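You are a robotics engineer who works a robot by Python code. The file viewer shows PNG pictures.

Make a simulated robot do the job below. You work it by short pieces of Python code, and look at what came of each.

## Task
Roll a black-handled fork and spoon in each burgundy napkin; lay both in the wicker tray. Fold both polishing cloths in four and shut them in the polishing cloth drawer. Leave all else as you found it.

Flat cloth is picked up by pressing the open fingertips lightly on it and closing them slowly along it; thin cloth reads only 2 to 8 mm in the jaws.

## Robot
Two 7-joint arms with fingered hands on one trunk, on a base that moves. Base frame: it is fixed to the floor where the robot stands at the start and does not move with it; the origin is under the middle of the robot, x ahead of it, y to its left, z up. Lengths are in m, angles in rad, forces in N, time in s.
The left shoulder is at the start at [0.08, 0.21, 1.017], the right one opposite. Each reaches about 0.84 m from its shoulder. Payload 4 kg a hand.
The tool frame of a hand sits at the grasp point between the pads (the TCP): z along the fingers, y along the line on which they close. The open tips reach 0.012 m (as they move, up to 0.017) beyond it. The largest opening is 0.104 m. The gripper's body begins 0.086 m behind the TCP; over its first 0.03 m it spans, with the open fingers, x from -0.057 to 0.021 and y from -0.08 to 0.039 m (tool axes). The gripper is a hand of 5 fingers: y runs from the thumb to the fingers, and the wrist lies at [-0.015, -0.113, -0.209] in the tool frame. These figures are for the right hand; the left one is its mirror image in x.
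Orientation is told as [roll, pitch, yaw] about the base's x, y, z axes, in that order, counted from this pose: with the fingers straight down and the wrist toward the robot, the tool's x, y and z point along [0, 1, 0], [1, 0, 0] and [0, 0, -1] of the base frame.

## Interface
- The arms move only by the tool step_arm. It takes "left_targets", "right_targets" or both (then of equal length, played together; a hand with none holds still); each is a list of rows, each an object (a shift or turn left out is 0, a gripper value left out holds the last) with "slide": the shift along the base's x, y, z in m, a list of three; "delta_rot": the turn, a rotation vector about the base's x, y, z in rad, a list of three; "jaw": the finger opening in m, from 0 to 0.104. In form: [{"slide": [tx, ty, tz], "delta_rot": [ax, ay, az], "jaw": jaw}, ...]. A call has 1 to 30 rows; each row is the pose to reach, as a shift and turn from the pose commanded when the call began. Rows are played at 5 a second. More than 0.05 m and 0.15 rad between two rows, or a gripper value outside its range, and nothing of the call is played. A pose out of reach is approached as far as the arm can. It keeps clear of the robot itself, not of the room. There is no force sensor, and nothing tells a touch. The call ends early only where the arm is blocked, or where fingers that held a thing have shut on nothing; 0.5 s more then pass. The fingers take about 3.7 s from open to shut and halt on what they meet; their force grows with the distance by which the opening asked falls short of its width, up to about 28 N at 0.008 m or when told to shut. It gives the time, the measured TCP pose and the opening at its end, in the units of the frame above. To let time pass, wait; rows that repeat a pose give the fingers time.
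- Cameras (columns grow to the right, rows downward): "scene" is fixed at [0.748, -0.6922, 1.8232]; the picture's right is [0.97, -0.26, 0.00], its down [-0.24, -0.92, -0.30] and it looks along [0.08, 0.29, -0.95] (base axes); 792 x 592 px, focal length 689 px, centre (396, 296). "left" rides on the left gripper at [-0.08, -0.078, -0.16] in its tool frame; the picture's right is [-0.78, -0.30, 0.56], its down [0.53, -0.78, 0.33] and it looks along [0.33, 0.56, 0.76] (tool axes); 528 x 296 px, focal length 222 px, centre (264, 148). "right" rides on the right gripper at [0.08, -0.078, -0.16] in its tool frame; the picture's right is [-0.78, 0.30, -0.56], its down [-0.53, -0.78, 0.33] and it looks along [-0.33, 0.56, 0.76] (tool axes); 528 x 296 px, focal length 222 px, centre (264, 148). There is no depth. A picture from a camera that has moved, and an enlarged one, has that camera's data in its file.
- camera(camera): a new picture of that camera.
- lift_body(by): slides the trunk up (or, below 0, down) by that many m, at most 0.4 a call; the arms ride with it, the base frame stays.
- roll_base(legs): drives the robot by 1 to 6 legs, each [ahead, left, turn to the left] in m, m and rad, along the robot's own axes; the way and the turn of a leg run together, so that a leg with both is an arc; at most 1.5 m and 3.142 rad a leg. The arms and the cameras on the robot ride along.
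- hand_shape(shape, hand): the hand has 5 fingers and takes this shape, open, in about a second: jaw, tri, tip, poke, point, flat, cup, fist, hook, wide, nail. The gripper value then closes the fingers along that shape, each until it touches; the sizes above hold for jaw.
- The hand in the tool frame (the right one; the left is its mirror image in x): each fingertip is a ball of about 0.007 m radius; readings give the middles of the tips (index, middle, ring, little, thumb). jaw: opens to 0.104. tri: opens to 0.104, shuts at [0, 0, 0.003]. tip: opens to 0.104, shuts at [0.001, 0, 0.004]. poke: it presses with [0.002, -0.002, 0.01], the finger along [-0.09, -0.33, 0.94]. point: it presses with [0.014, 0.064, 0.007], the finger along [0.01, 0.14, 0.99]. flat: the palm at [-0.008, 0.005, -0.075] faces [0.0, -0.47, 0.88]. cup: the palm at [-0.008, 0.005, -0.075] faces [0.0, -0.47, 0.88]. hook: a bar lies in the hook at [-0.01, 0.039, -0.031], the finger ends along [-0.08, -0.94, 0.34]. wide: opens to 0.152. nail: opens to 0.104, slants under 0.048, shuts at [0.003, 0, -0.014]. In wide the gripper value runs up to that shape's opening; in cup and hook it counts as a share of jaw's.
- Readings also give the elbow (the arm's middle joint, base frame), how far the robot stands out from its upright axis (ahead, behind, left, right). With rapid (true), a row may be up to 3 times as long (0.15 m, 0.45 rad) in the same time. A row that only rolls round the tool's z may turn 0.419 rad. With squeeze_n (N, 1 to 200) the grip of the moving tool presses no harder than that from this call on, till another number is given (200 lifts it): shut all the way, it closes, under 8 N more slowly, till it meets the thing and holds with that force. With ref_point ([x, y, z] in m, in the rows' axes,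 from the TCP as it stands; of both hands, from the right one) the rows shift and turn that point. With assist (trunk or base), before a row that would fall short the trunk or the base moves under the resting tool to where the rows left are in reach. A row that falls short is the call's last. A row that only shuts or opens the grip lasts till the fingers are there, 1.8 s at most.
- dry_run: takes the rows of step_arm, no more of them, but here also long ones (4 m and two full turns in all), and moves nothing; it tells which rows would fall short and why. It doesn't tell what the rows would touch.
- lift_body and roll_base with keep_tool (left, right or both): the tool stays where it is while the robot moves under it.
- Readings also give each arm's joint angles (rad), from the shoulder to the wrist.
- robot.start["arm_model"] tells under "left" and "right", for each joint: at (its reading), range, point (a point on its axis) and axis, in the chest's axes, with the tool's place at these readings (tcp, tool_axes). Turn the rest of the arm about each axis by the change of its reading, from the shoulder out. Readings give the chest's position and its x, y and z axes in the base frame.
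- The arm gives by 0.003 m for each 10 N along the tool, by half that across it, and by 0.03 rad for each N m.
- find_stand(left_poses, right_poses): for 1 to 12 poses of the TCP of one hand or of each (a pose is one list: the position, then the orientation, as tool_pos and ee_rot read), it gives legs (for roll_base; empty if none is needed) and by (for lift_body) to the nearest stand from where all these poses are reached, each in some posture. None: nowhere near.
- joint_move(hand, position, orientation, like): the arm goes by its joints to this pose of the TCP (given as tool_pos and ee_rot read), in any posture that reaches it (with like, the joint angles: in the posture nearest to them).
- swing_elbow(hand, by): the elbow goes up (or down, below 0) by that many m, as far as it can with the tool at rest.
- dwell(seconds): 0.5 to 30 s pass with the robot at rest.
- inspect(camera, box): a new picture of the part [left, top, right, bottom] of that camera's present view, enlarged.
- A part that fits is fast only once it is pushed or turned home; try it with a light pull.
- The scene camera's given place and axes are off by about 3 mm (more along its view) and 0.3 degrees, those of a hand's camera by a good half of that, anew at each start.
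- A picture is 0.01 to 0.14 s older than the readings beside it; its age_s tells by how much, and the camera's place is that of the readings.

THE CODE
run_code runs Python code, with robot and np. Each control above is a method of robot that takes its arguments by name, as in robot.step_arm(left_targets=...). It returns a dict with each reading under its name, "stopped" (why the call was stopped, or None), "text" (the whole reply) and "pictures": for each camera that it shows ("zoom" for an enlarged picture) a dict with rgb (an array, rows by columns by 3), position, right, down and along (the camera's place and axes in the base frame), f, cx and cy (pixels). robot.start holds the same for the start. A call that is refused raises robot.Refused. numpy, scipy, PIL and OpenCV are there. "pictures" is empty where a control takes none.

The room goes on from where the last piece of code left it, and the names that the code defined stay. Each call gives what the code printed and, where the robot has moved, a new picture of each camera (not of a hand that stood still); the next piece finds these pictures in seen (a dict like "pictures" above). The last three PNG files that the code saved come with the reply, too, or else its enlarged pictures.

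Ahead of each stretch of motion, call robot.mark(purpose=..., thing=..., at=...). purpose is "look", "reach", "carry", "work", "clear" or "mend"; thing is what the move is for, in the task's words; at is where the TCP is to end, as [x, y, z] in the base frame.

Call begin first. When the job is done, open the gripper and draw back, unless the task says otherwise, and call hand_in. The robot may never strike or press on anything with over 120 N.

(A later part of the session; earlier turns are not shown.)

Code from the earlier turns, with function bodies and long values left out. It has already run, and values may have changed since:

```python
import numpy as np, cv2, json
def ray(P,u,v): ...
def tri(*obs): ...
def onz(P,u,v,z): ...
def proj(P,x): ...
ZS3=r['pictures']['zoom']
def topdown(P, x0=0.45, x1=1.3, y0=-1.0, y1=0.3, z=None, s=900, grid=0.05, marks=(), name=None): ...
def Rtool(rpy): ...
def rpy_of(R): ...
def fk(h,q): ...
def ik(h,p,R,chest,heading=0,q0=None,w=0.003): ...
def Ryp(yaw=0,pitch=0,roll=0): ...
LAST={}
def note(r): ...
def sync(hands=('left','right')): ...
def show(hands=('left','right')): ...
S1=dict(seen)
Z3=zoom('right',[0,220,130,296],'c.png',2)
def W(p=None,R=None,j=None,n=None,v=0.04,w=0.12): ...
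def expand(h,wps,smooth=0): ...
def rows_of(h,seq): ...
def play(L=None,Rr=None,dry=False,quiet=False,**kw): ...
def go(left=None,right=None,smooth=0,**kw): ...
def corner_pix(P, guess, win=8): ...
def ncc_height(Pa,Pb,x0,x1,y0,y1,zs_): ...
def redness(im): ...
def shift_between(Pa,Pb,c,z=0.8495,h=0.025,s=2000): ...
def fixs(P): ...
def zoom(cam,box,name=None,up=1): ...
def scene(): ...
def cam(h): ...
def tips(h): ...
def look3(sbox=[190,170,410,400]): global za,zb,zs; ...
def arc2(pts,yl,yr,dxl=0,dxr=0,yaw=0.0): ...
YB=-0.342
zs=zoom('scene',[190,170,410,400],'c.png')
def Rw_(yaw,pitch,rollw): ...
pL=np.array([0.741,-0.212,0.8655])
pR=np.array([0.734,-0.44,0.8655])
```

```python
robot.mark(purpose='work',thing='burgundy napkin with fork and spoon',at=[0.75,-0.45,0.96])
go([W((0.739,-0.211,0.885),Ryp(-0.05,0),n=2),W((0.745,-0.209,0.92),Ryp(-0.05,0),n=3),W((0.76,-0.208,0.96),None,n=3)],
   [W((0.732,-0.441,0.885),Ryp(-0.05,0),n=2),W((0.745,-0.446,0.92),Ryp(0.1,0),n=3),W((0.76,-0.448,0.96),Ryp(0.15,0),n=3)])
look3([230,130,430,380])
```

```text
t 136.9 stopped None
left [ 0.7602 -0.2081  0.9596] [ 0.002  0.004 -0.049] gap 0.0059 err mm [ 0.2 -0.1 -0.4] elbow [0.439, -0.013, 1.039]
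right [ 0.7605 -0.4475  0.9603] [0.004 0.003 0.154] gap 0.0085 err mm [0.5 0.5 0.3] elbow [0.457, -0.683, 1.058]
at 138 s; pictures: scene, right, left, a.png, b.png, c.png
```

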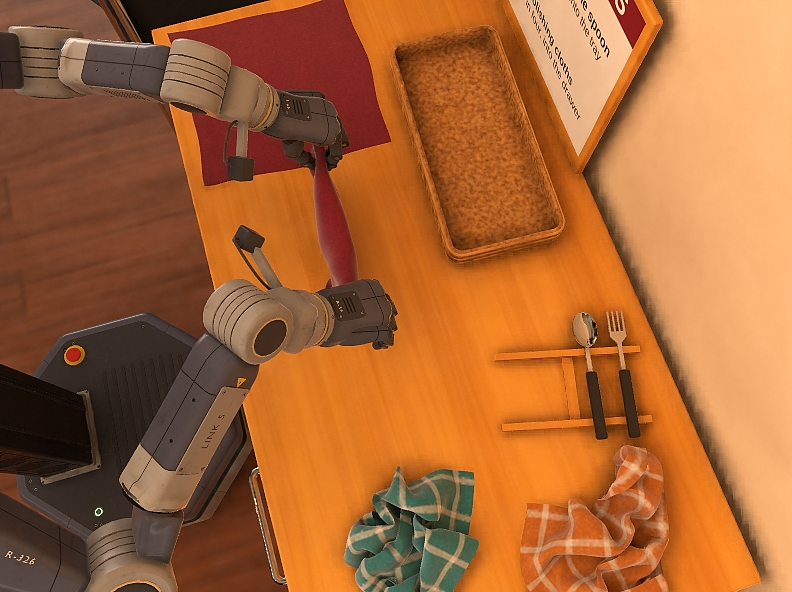

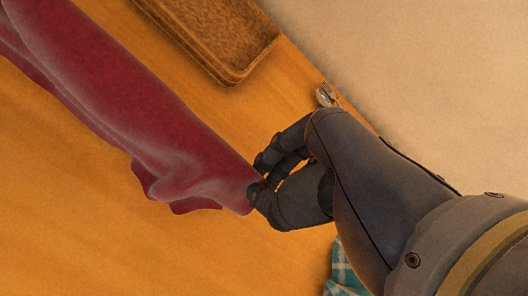

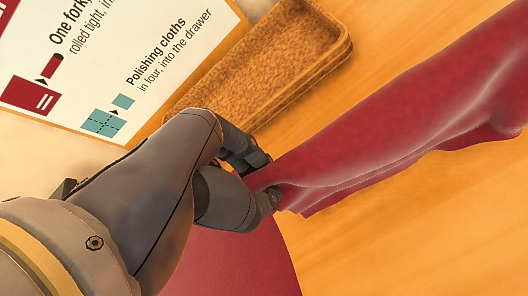

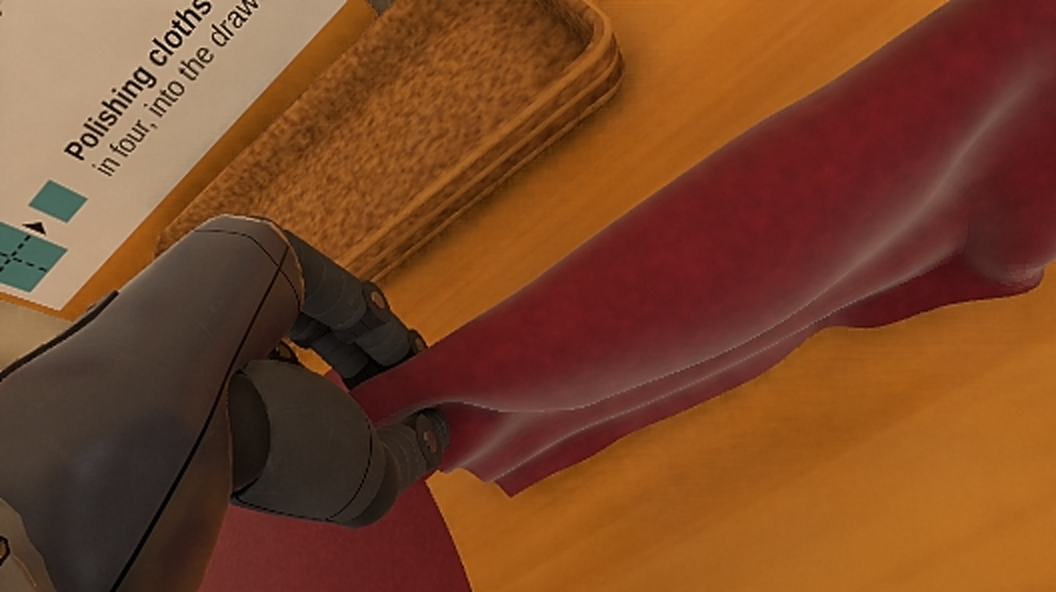

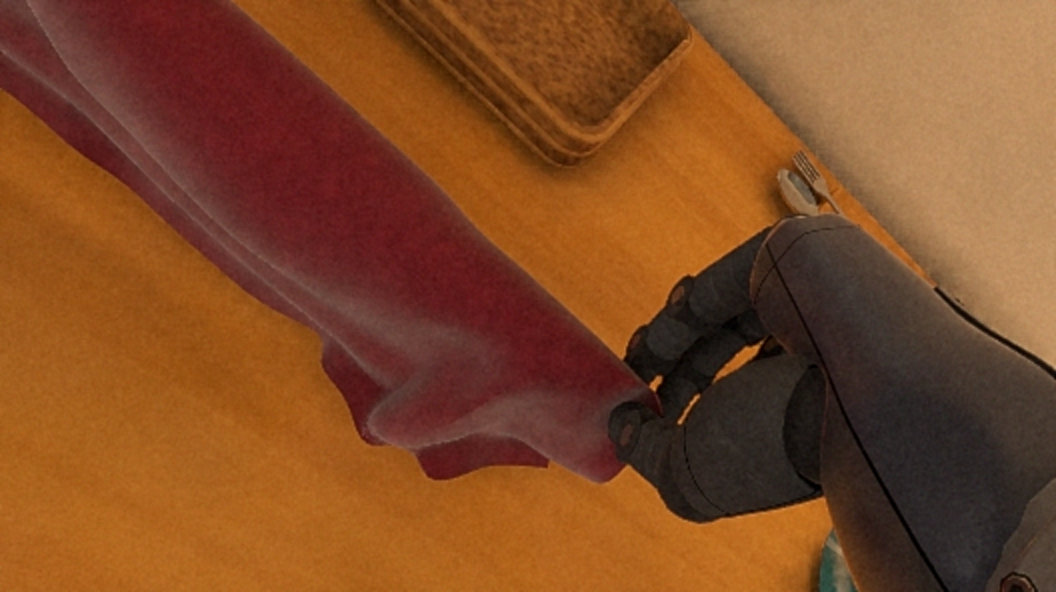

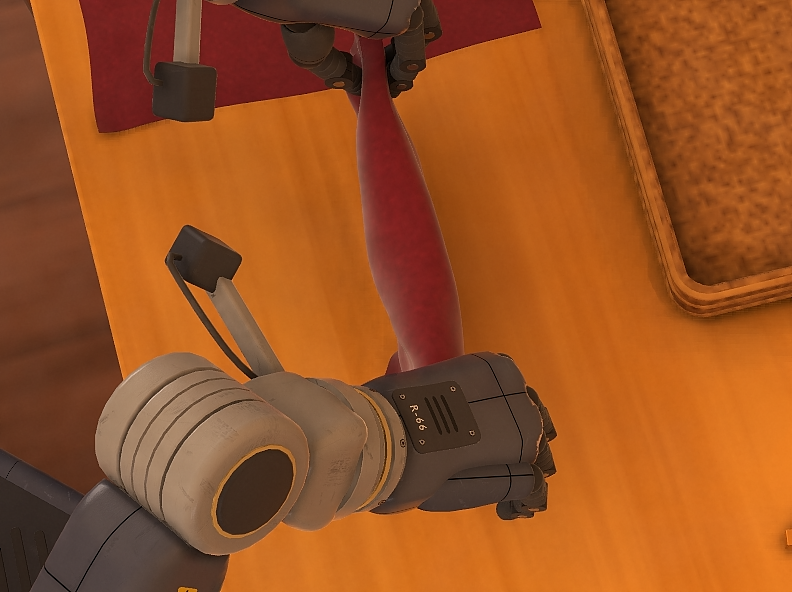

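```python
robot.mark(purpose='work',thing='burgundy napkin with fork and spoon',at=[0.68,-0.45,0.885])
def arc3(pts,yl,yr,yawl=0,yawr=0,dxl=0,dxr=0):
    return [W((x+dxl,yl,z),Ryp(yawl,p),n=n) for x,z,p,n in pts],[W((x+dxr,yr,z),Ryp(yawr,p),n=n) for x,z,p,n in pts]
go(*arc3([(0.79,0.962,0.05,1),(0.80,0.95,0.1,1),(0.785,0.928,0.15,2),(0.745,0.905,0.2,3),(0.68,0.888,0.25,5)],-0.207,-0.449,-0.05,0.15),smooth=1)
look3()
```

```text
t 141.3 stopped None
left [ 0.6805 -0.2071  0.8881] [ 0.004  0.248 -0.047] gap 0.0059 err mm [ 0.5 -0.1  0.1] elbow [0.398, -0.021, 1.008]
right [ 0.68   -0.4489  0.8875] [0.004 0.251 0.152] gap 0.0085 err mm [ 0.   0.1 -0.5] elbow [0.423, -0.68, 1.03]
at 141 s; pictures: scene, right, left, a.png, b.png, c.png
```

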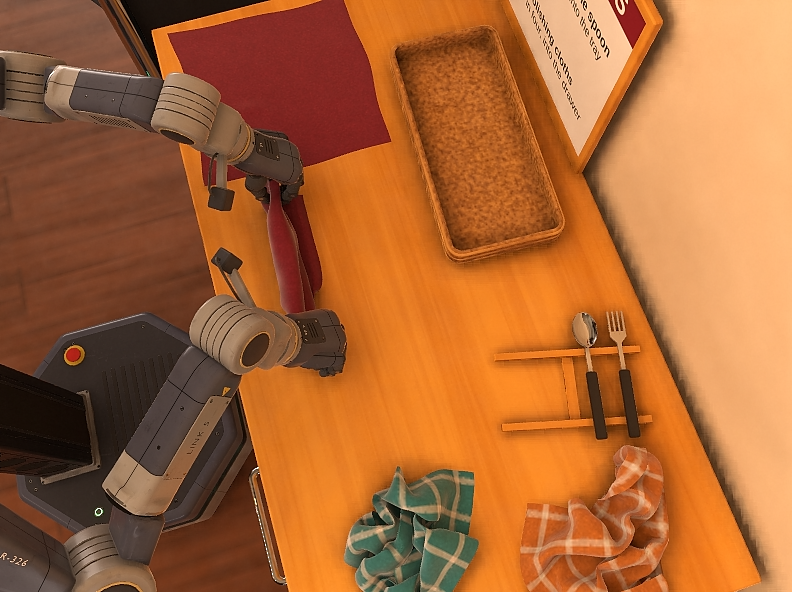

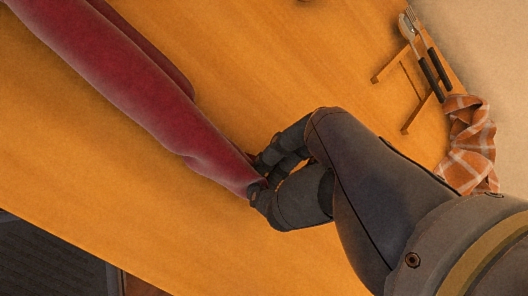

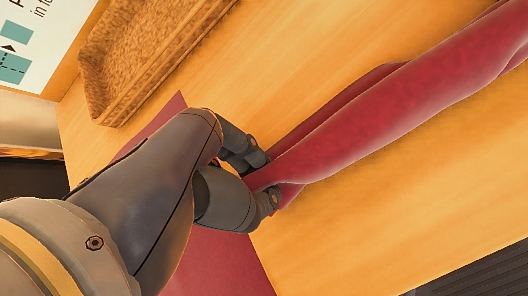

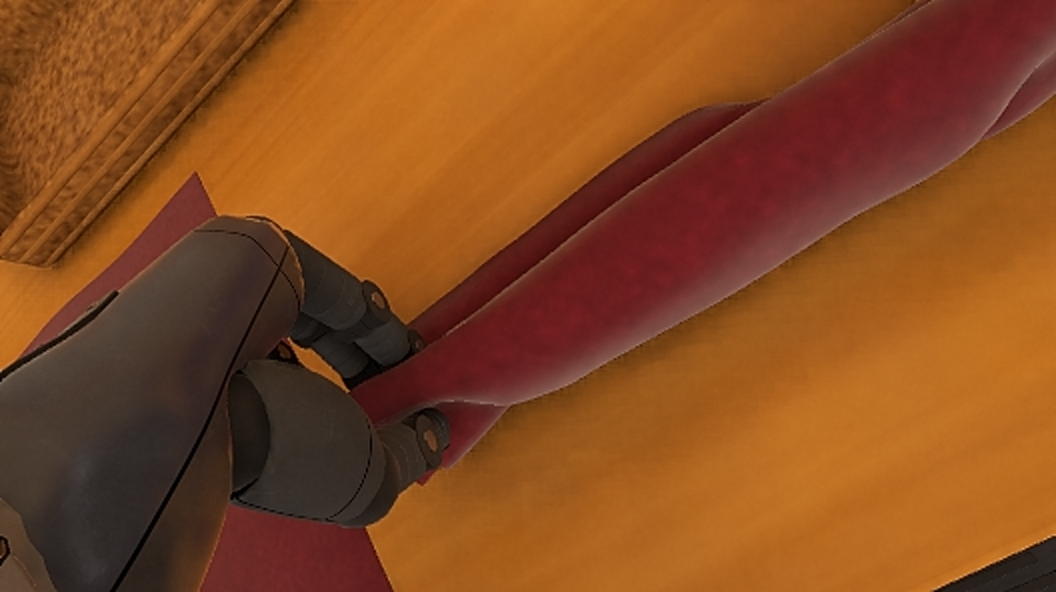

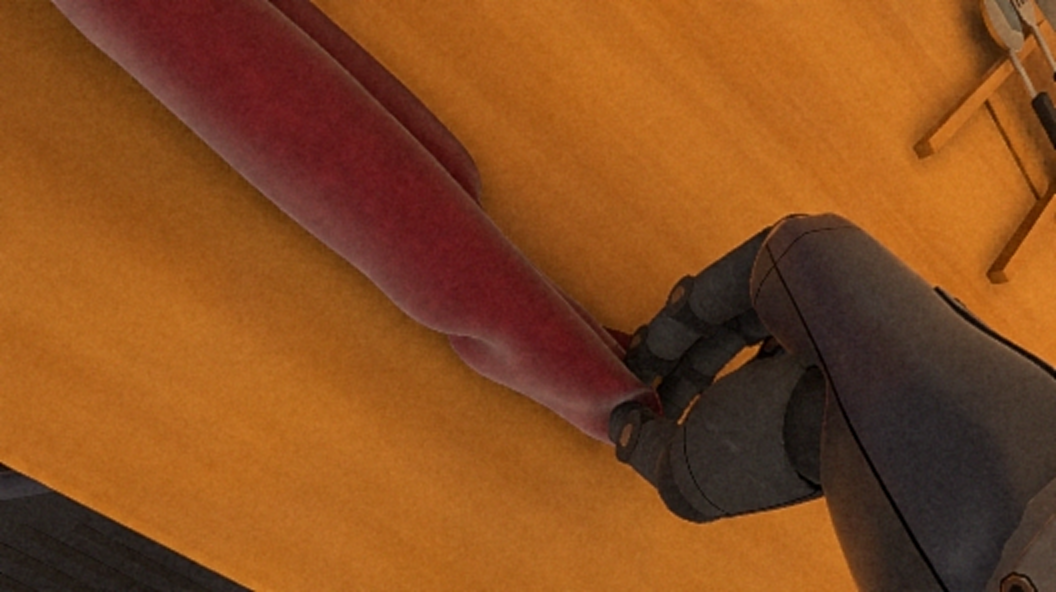

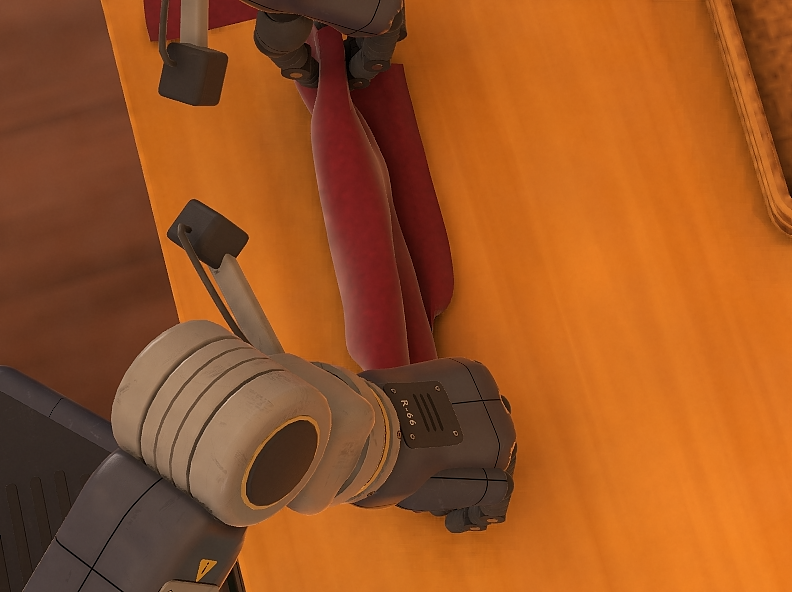

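```python
robot.mark(purpose='work',thing='burgundy napkin with fork and spoon',at=[0.742,-0.447,0.872])
go(*arc3([(0.70,0.892,0.42,2),(0.722,0.886,0.58,2),(0.738,0.876,0.7,2),(0.742,0.871,0.7,1)],-0.208,-0.447,-0.03,0.1))
print(tips('left'),tips('right'),sep='\n')
look3()
```

```text
t 143.2 stopped None
left [ 0.7423 -0.2082  0.8712] [ 0.     0.695 -0.032] gap 0.0059 err mm [ 0.3 -0.2  0.2] elbow [0.512, -0.072, 1.092]
right [ 0.7424 -0.4467  0.8717] [0.    0.7   0.103] gap 0.0083 err mm [0.4 0.3 0.7] elbow [0.528, -0.608, 1.102]
[[ 0.7467 -0.2148  0.8616]
 [ 0.7481 -0.1965  0.8618]
 [ 0.7462 -0.1803  0.8671]
 [ 0.7569 -0.166   0.8759]
 [ 0.7384 -0.2101  0.874 ]]
[[ 0.7473 -0.4392  0.8633]
 [ 0.7494 -0.4568  0.8629]
 [ 0.7503 -0.4733  0.8672]
 [ 0.7606 -0.4882  0.8757]
 [ 0.7394 -0.4452  0.8742]]
at 143 s; pictures: scene, right, left, a.png, b.png, c.png
```

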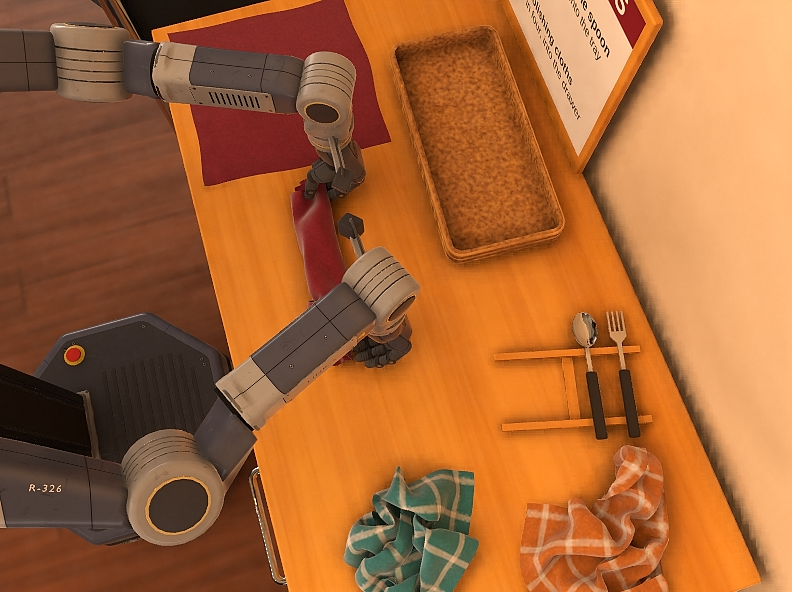

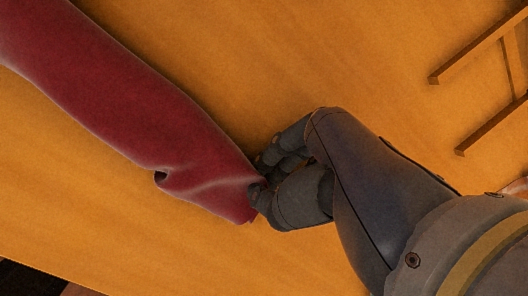

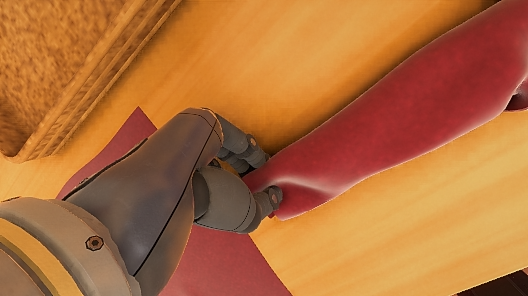

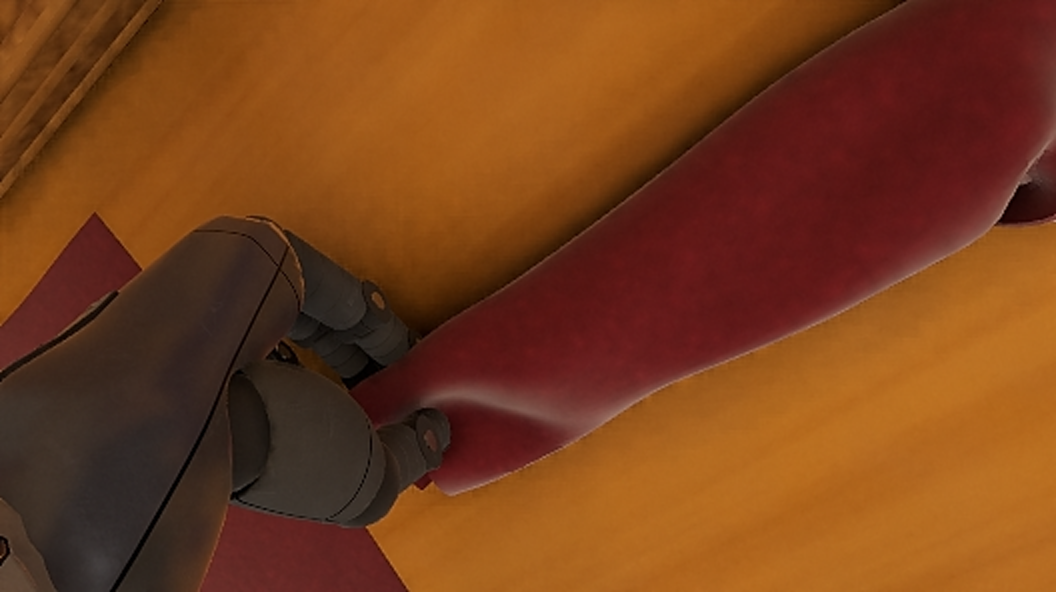

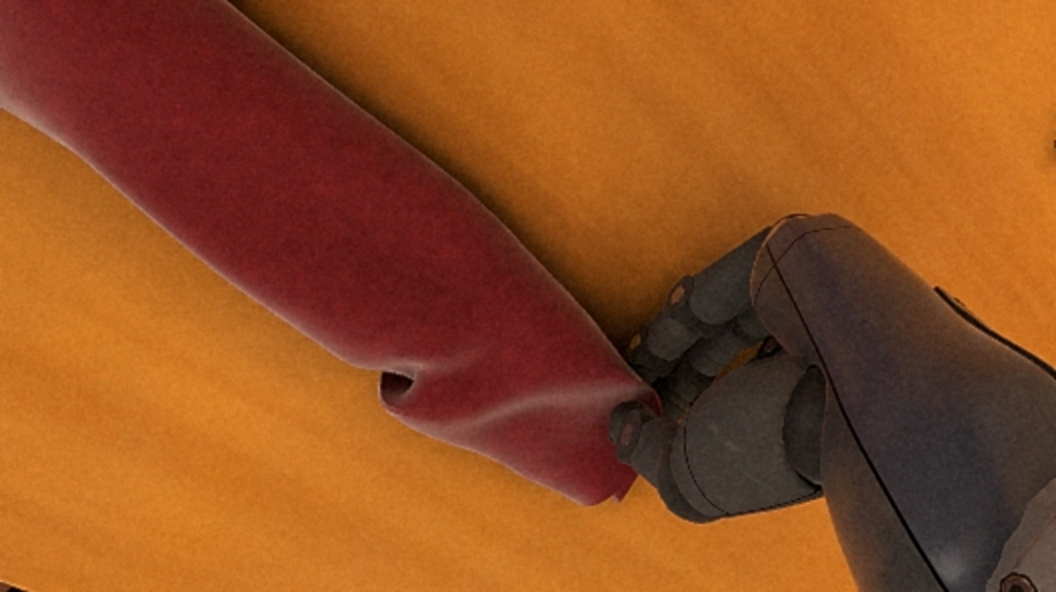

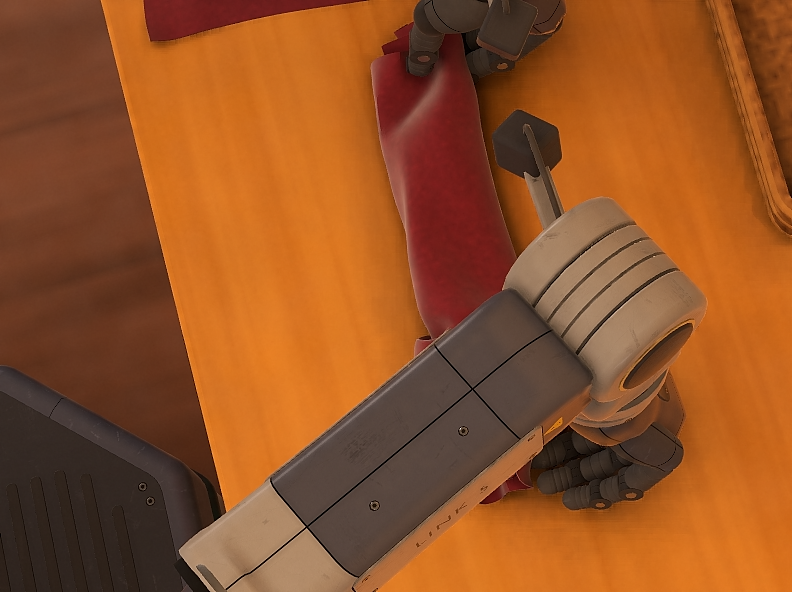

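```python
robot.mark(purpose='clear',thing='burgundy napkin with fork and spoon',at=[0.78,-0.50,0.99])
Lw=[W((0.746,-0.208,0.876),Ryp(-0.03,0.62),0.026,n=4),W((0.76,-0.19,0.879),Ryp(-0.03,0.5),0.036,n=2),W((0.765,-0.15,0.89),Ryp(-0.03,0.35),0.04,n=2),W((0.77,-0.13,0.95),Ryp(-0.05,0.15),0.036,n=2),W((0.76,-0.12,1.0),Ryp(-0.1,0),0.028,n=2)]
Rw=[W((0.746,-0.447,0.876),Ryp(0.1,0.62),0.026,n=4),W((0.76,-0.465,0.879),Ryp(0.1,0.5),0.036,n=2),W((0.765,-0.50,0.89),Ryp(0.05,0.35),0.04,n=2),W((0.77,-0.52,0.95),Ryp(0,0.15),0.036,n=2),W((0.76,-0.54,1.0),Ryp(-0.1,0),0.028,n=2)]
go(Lw,Rw,smooth=1)
look3()
topdown(zs,0.62,0.86,-0.52,-0.14,z=0.862,s=2600,grid=0.02,name='c.png');
print('column foot front',onz(S1['scene'],150,400,0.28), onz(S1['scene'],143,440,0.28))
print('drawer handle',tri((Z3,690/2,495/2),(ZS3,385,540)))
```

```text
t 146.2 stopped None
left [ 0.7609 -0.1198  0.9995] [-0.004  0.004 -0.101] gap 0.0265 err mm [ 0.9  0.2 -0.5] elbow [0.422, 0.026, 1.05]
right [ 0.7608 -0.5396  0.9994] [-0.002  0.002 -0.101] gap 0.029 err mm [ 0.8  0.4 -0.6] elbow [0.441, -0.714, 1.068]
column foot front [ 0.27666688 -0.31836561  0.28      ] [ 0.24840654 -0.40208441  0.28      ]
drawer handle (array([ 0.5604, -0.7345,  0.7605]), [0.0023, 0.0023])
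at 146 s; pictures: scene, right, left, a.png, b.png, c.png
```

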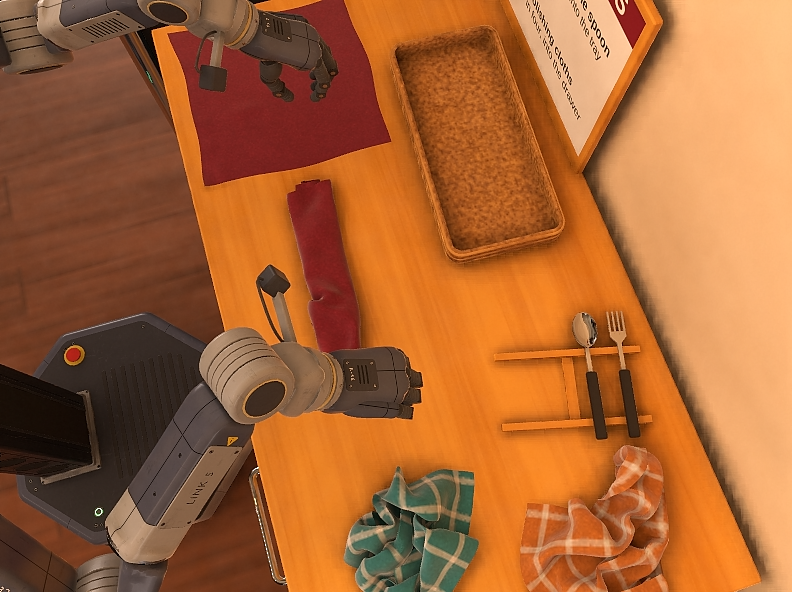

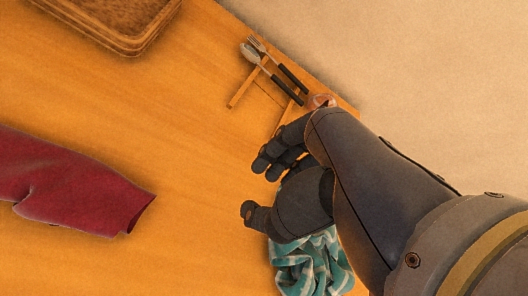

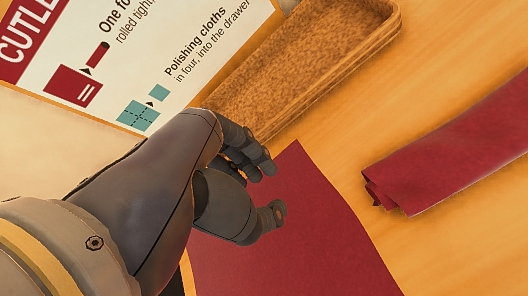

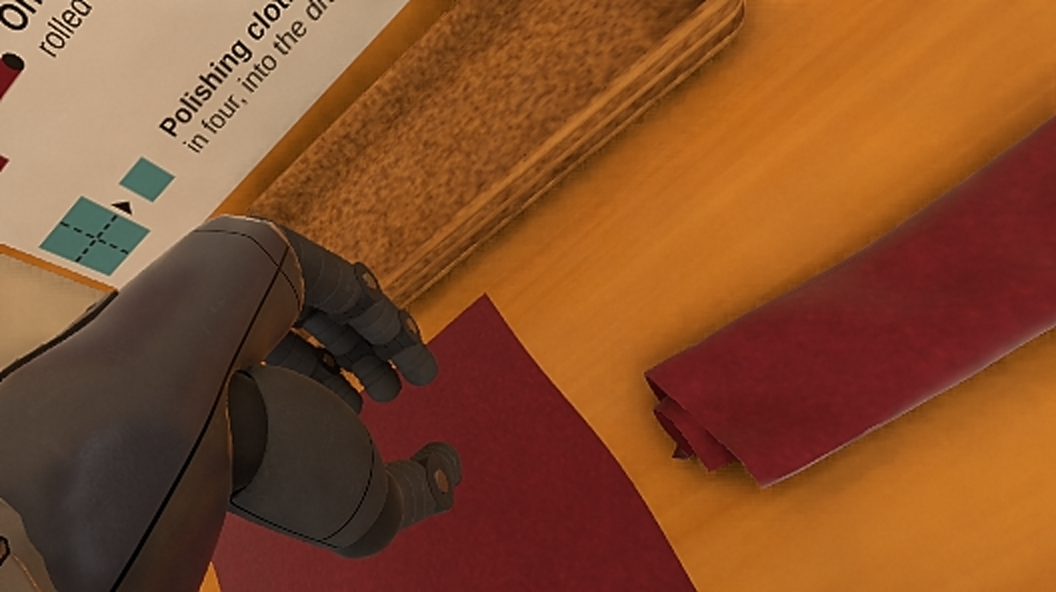

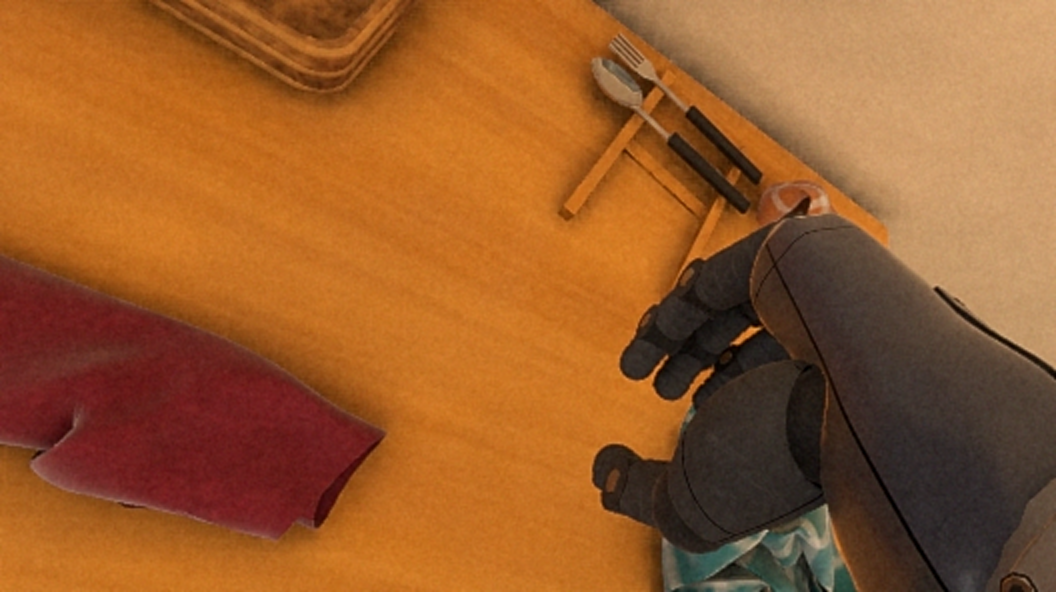

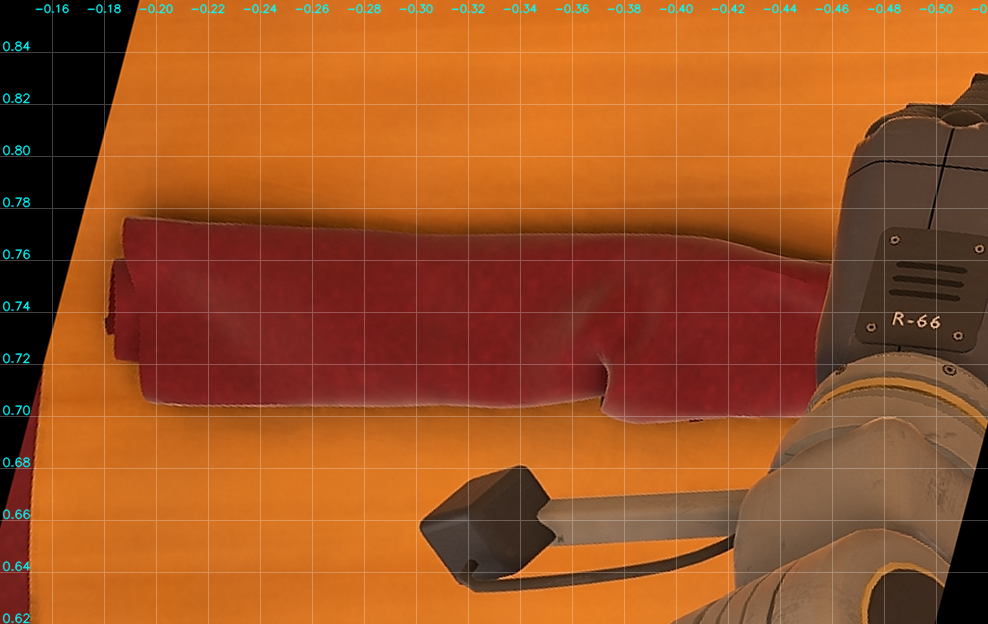

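```python
zk=zoom('scene',[470,290,700,470],'a.png')
for h,p,yw,pit in (('left',(1.055,-0.618,0.868),-0.17,-0.05),('right',(1.105,-0.603,0.868),-0.2,-0.08)):
    for b in ((0.42,-0.55,0),(0.44,-0.52,0),(0.44,-0.55,-0.15)):
        q,e,pts=ik(h,p,Ryp(yw,pit),(b[0],b[1],1.257),b[2],q0=LAST[h+'_joint angles']);print(h,b,round(e,4),q.round(2),pts[3].round(2))
```

```text
left (0.42, -0.55, 0) 0.0001 [-0.15  0.96 -0.99  0.82  0.27 -0.97  0.8 ] [ 0.74 -0.36  1.07]
left (0.44, -0.52, 0) 0.0001 [-0.21  0.95 -1.    0.83  0.24 -1.01  0.88] [ 0.76 -0.34  1.07]
left (0.44, -0.55, -0.15) 0.0001 [ 0.12  0.81 -1.01  1.12  0.16 -1.11  0.83] [ 0.76 -0.34  1.04]
right (0.42, -0.55, 0) 0.0001 [ 0.04  1.01 -1.13  0.79  0.26 -1.02  1.07] [ 0.75 -0.79  1.09]
right (0.44, -0.52, 0) 0.0001 [ 0.18  0.94 -1.15  0.97  0.22 -1.07  1.05] [ 0.75 -0.79  1.07]
right (0.44, -0.55, -0.15) 0.0001 [-0.17  1.05 -1.13  0.68  0.29 -0.98  1.07] [ 0.74 -0.78  1.1 ]
at 146 s; pictures: a.png
```

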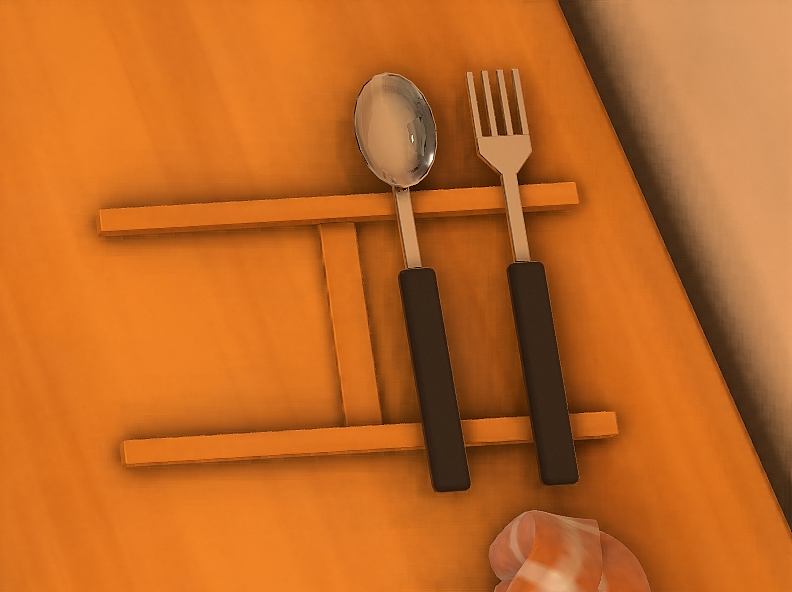

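```python
fF=onz(zk,525,262,0.8685);bF=onz(zk,559,484,0.8685);UF=(fF-bF)/np.linalg.norm(fF-bF);ywF=-np.arctan2(UF[0],UF[1]);print(fF,ywF)
gF=fF-0.016*UF;gF[2]=0.8685
robot.mark(purpose='reach',thing='black-handled fork',at=[float(x) for x in gF])
note(robot.roll_base(legs=[[0.232,-0.20,0]]));sync();print(LAST['robot x, y, heading'],LAST['stopped'])
go([W((0.98,-0.33,0.99),Ryp(-0.17,0),0.028,n=7)],[W(gF+[-0.02,-0.02,0.11],Ryp(ywF,0.0),0.025,n=4),W(gF+[0,0,0.03],None,n=3)],smooth=1)
ZH=zoom('right',[140,60,360,240],'b.png',2)
```

```text
[ 1.1082471  -0.58509211  0.8685    ] -0.20636191899122966
[0.4323, -0.5318, 0.035] None
t 151.3 stopped None
left [ 0.98   -0.3292  0.9898] [ 0.002 -0.002 -0.171] gap 0.0259 err mm [ 0.   0.8 -0.2] elbow [0.647, -0.171, 1.037]
right [ 1.1048 -0.6     0.8984] [-0.002  0.003 -0.208] gap 0.023 err mm [-0.2  0.8 -0.1] elbow [0.764, -0.792, 1.09]
at 151 s; pictures: scene, right, left, b.png
```

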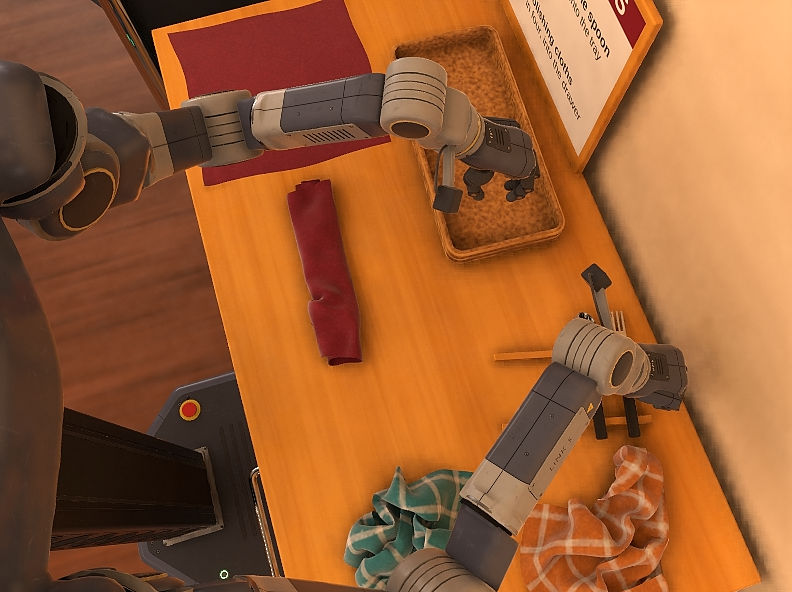

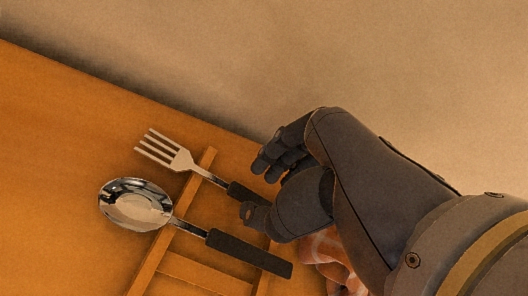

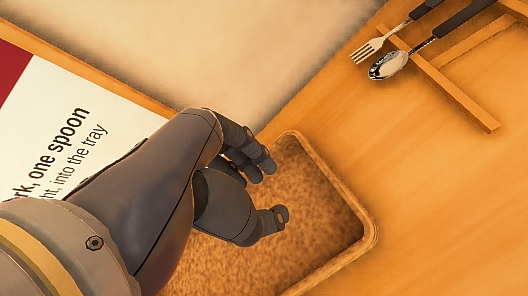

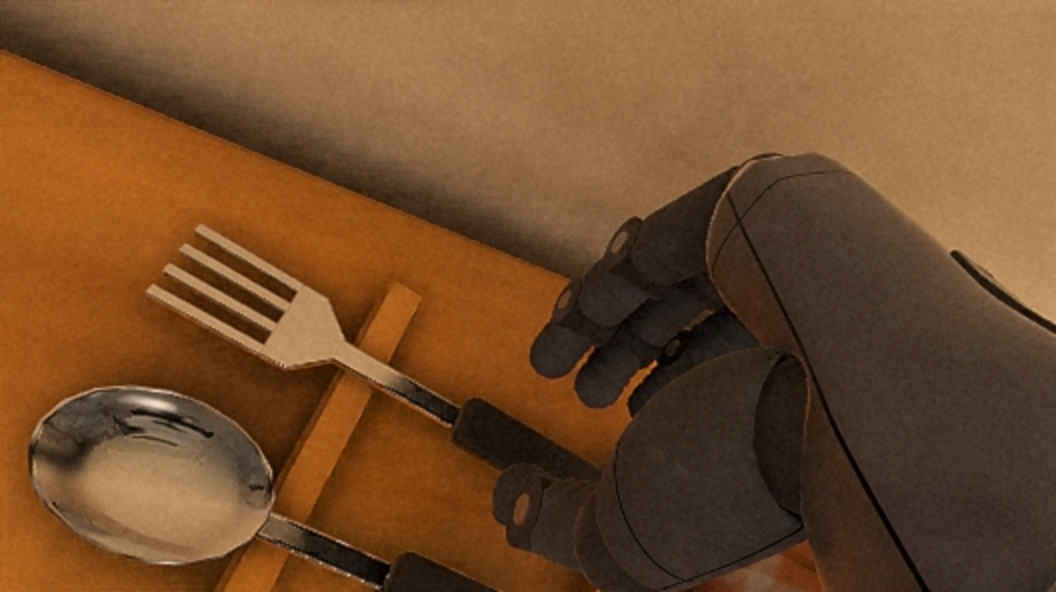

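```python
f2=onz(ZH,464/2,412/2,0.8685);print(f2,fF)
gF=(f2*0.7+fF*0.3)-0.016*UF;gF[2]=0.8685
go(right=[W(gF,n=3),W(j=0.0,n=1),W(n=1)],squeeze_n=7)
print(LAST['right_fingertips'])
fS=onz(zk,417,268,0.8685);bS=onz(zk,452,490,0.8685);US=(fS-bS)/np.linalg.norm(fS-bS);ywS=-np.arctan2(US[0],US[1]);print(fS,ywS)
gS=fS-0.028*US;gS[2]=0.8685
robot.mark(purpose='carry',thing='black-handled fork',at=[0.93,-0.87,1.0])
go(right=[W(gF+[0,0,0.015],n=1),W(gF+[-0.005,0,0.06],n=1),W((1.05,-0.66,1.0),Ryp(-0.1,0),n=3),W((0.94,-0.87,1.01),Ryp(0.0,0),n=6)],smooth=1)
print(LAST['right_fingertips'])
robot.mark(purpose='reach',thing='black-handled spoon',at=[float(x) for x in gS])
go(left=[W(gS+[-0.01,0.04,0.09],Ryp(ywS,0),0.026,n=7),W(gS+[0,0,0.03],n=3)],smooth=1)
ZH=zoom('left',[168,60,388,240],'b.png',2)
ZH2=zoom('right',[120,60,340,240],'a.png',2)
```

```text
[ 1.11152877 -0.58597807  0.8685    ] [ 1.1082471  -0.58509211  0.8685    ]
t 153.8 stopped None
right [ 1.1072 -0.6007  0.8684] [-0.002  0.003 -0.209] gap 0.0113 err mm [-0.1  0.7 -0.1] elbow [0.76, -0.785, 1.082]
[[0.0063, 0.013, 0.0044], [-0.0104, 0.0122, 0.0021], [-0.0273, 0.0099, -0.0011], [-0.0427, 0.0083, -0.012], [0.0, -0.0141, 0.003]]
[ 1.06277332 -0.57578487  0.8685    ] -0.18756583290807824
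t 156.6 stopped None
right [ 0.9405 -0.8697  1.0099] [ 0.004  0.002 -0.003] gap 0.0117 err mm [ 0.5  0.3 -0.1] elbow [0.585, -0.948, 1.05]
[[0.0045, 0.013, 0.0054], [-0.0104, 0.0122, 0.0021], [-0.0273, 0.0099, -0.0011], [-0.0427, 0.0083, -0.012], [0.0003, -0.0145, 0.0025]]
t 159.8 stopped None
left [ 1.0574 -0.6036  0.8988] [ 0.002 -0.002 -0.187] gap 0.0248 err mm [-0.2 -0.3  0.3] elbow [0.752, -0.338, 1.086]
at 160 s; pictures: scene, right, left, b.png, a.png
```

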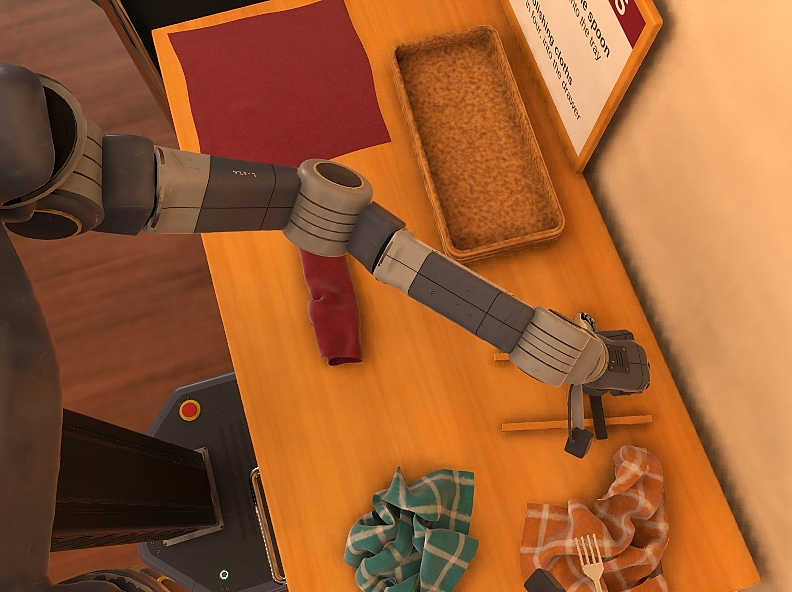

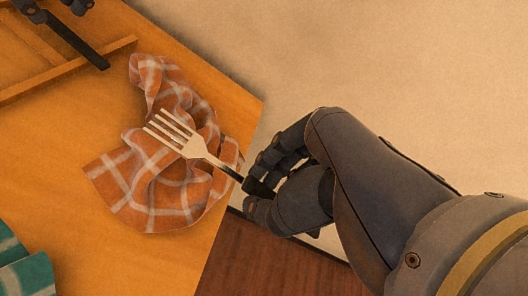

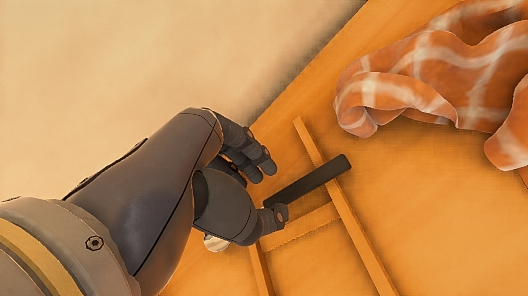

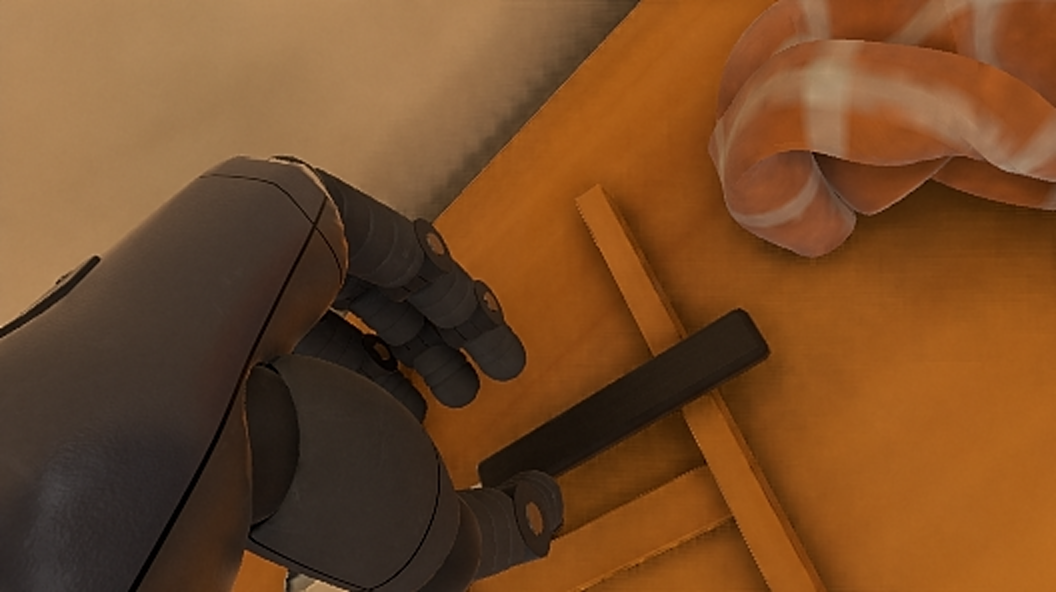

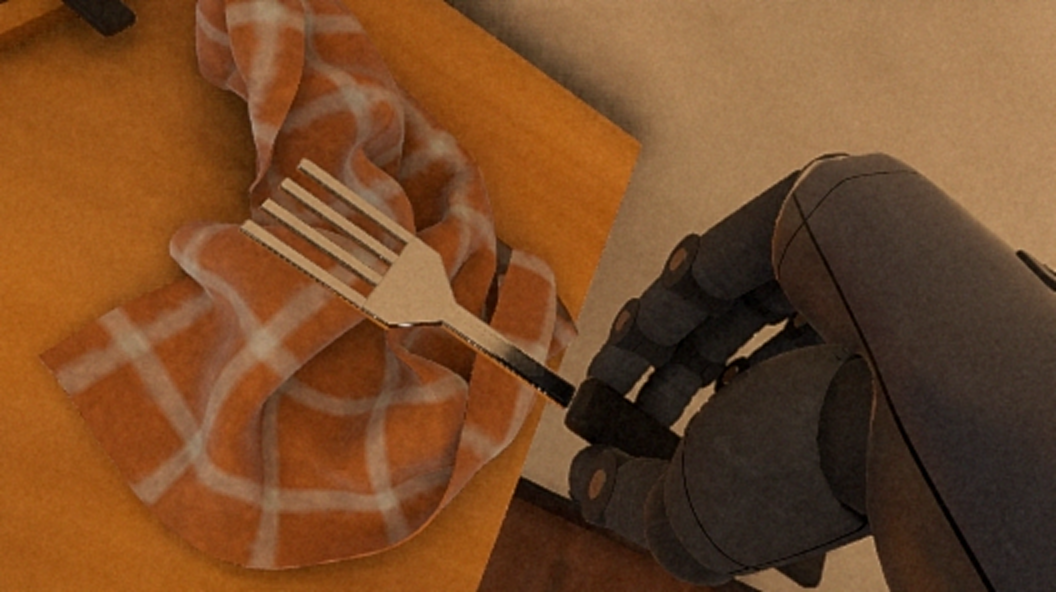

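```python
b2=onz(ZH,756/2,331/2,0.8685);print(b2,bS)
gS=gS+0.6*np.array([b2[0]-bS[0],0,0])
go(left=[W(gS,n=3),W(j=0.0,n=1),W(n=1)],squeeze_n=7)
print(LAST['left_fingertips'])
robot.mark(purpose='carry',thing='black-handled spoon',at=[0.66,-0.02,0.863])
go([W(gS+[0,0,0.015],n=1),W(gS+[-0.005,0,0.06],n=1),W((1.0,-0.58,0.97),Ryp(-0.08,0),n=2),W((0.90,-0.54,0.98),Ryp(0.035,0),n=3)],[W(n=3),W((0.92,-0.85,1.0),Ryp(0.035,0),n=4)],smooth=1)
print(LAST['left_fingertips'])
zs=zoom('scene',[380,230,640,470],'a.png')
ZH=zoom('left',[168,60,388,240],'b.png',2)
```

```text
[ 1.04432383 -0.6680255   0.8685    ] [ 1.0453467  -0.66760209  0.8685    ]
t 162.1 stopped None
left [ 1.0574 -0.6032  0.8685] [ 0.002 -0.002 -0.187] gap 0.0094 err mm [0.5 0.1 0. ] elbow [0.746, -0.341, 1.078]
[[-0.0061, 0.0124, 0.0053], [0.0109, 0.0122, 0.0036], [0.0277, 0.0112, 0.0015], [0.0432, 0.0083, -0.0116], [-0.0007, -0.0137, 0.0023]]
t 164.6 stopped None
left [ 0.9007 -0.5402  0.9807] [0.003 0.002 0.035] gap 0.0086 err mm [ 0.7 -0.2  0.7] elbow [0.708, -0.281, 1.038]
right [ 0.9197 -0.8496  0.9999] [ 0.005 -0.002  0.033] gap 0.0115 err mm [-0.3  0.4 -0.1] elbow [0.5691, -0.937, 1.035]
[[-0.0049, 0.012, 0.0058], [0.0109, 0.0122, 0.0036], [0.0264, 0.0115, 0.0002], [0.0432, 0.0083, -0.0116], [-0.0006, -0.0139, 0.003]]
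at 165 s; pictures: scene, right, left, a.png, b.png
```

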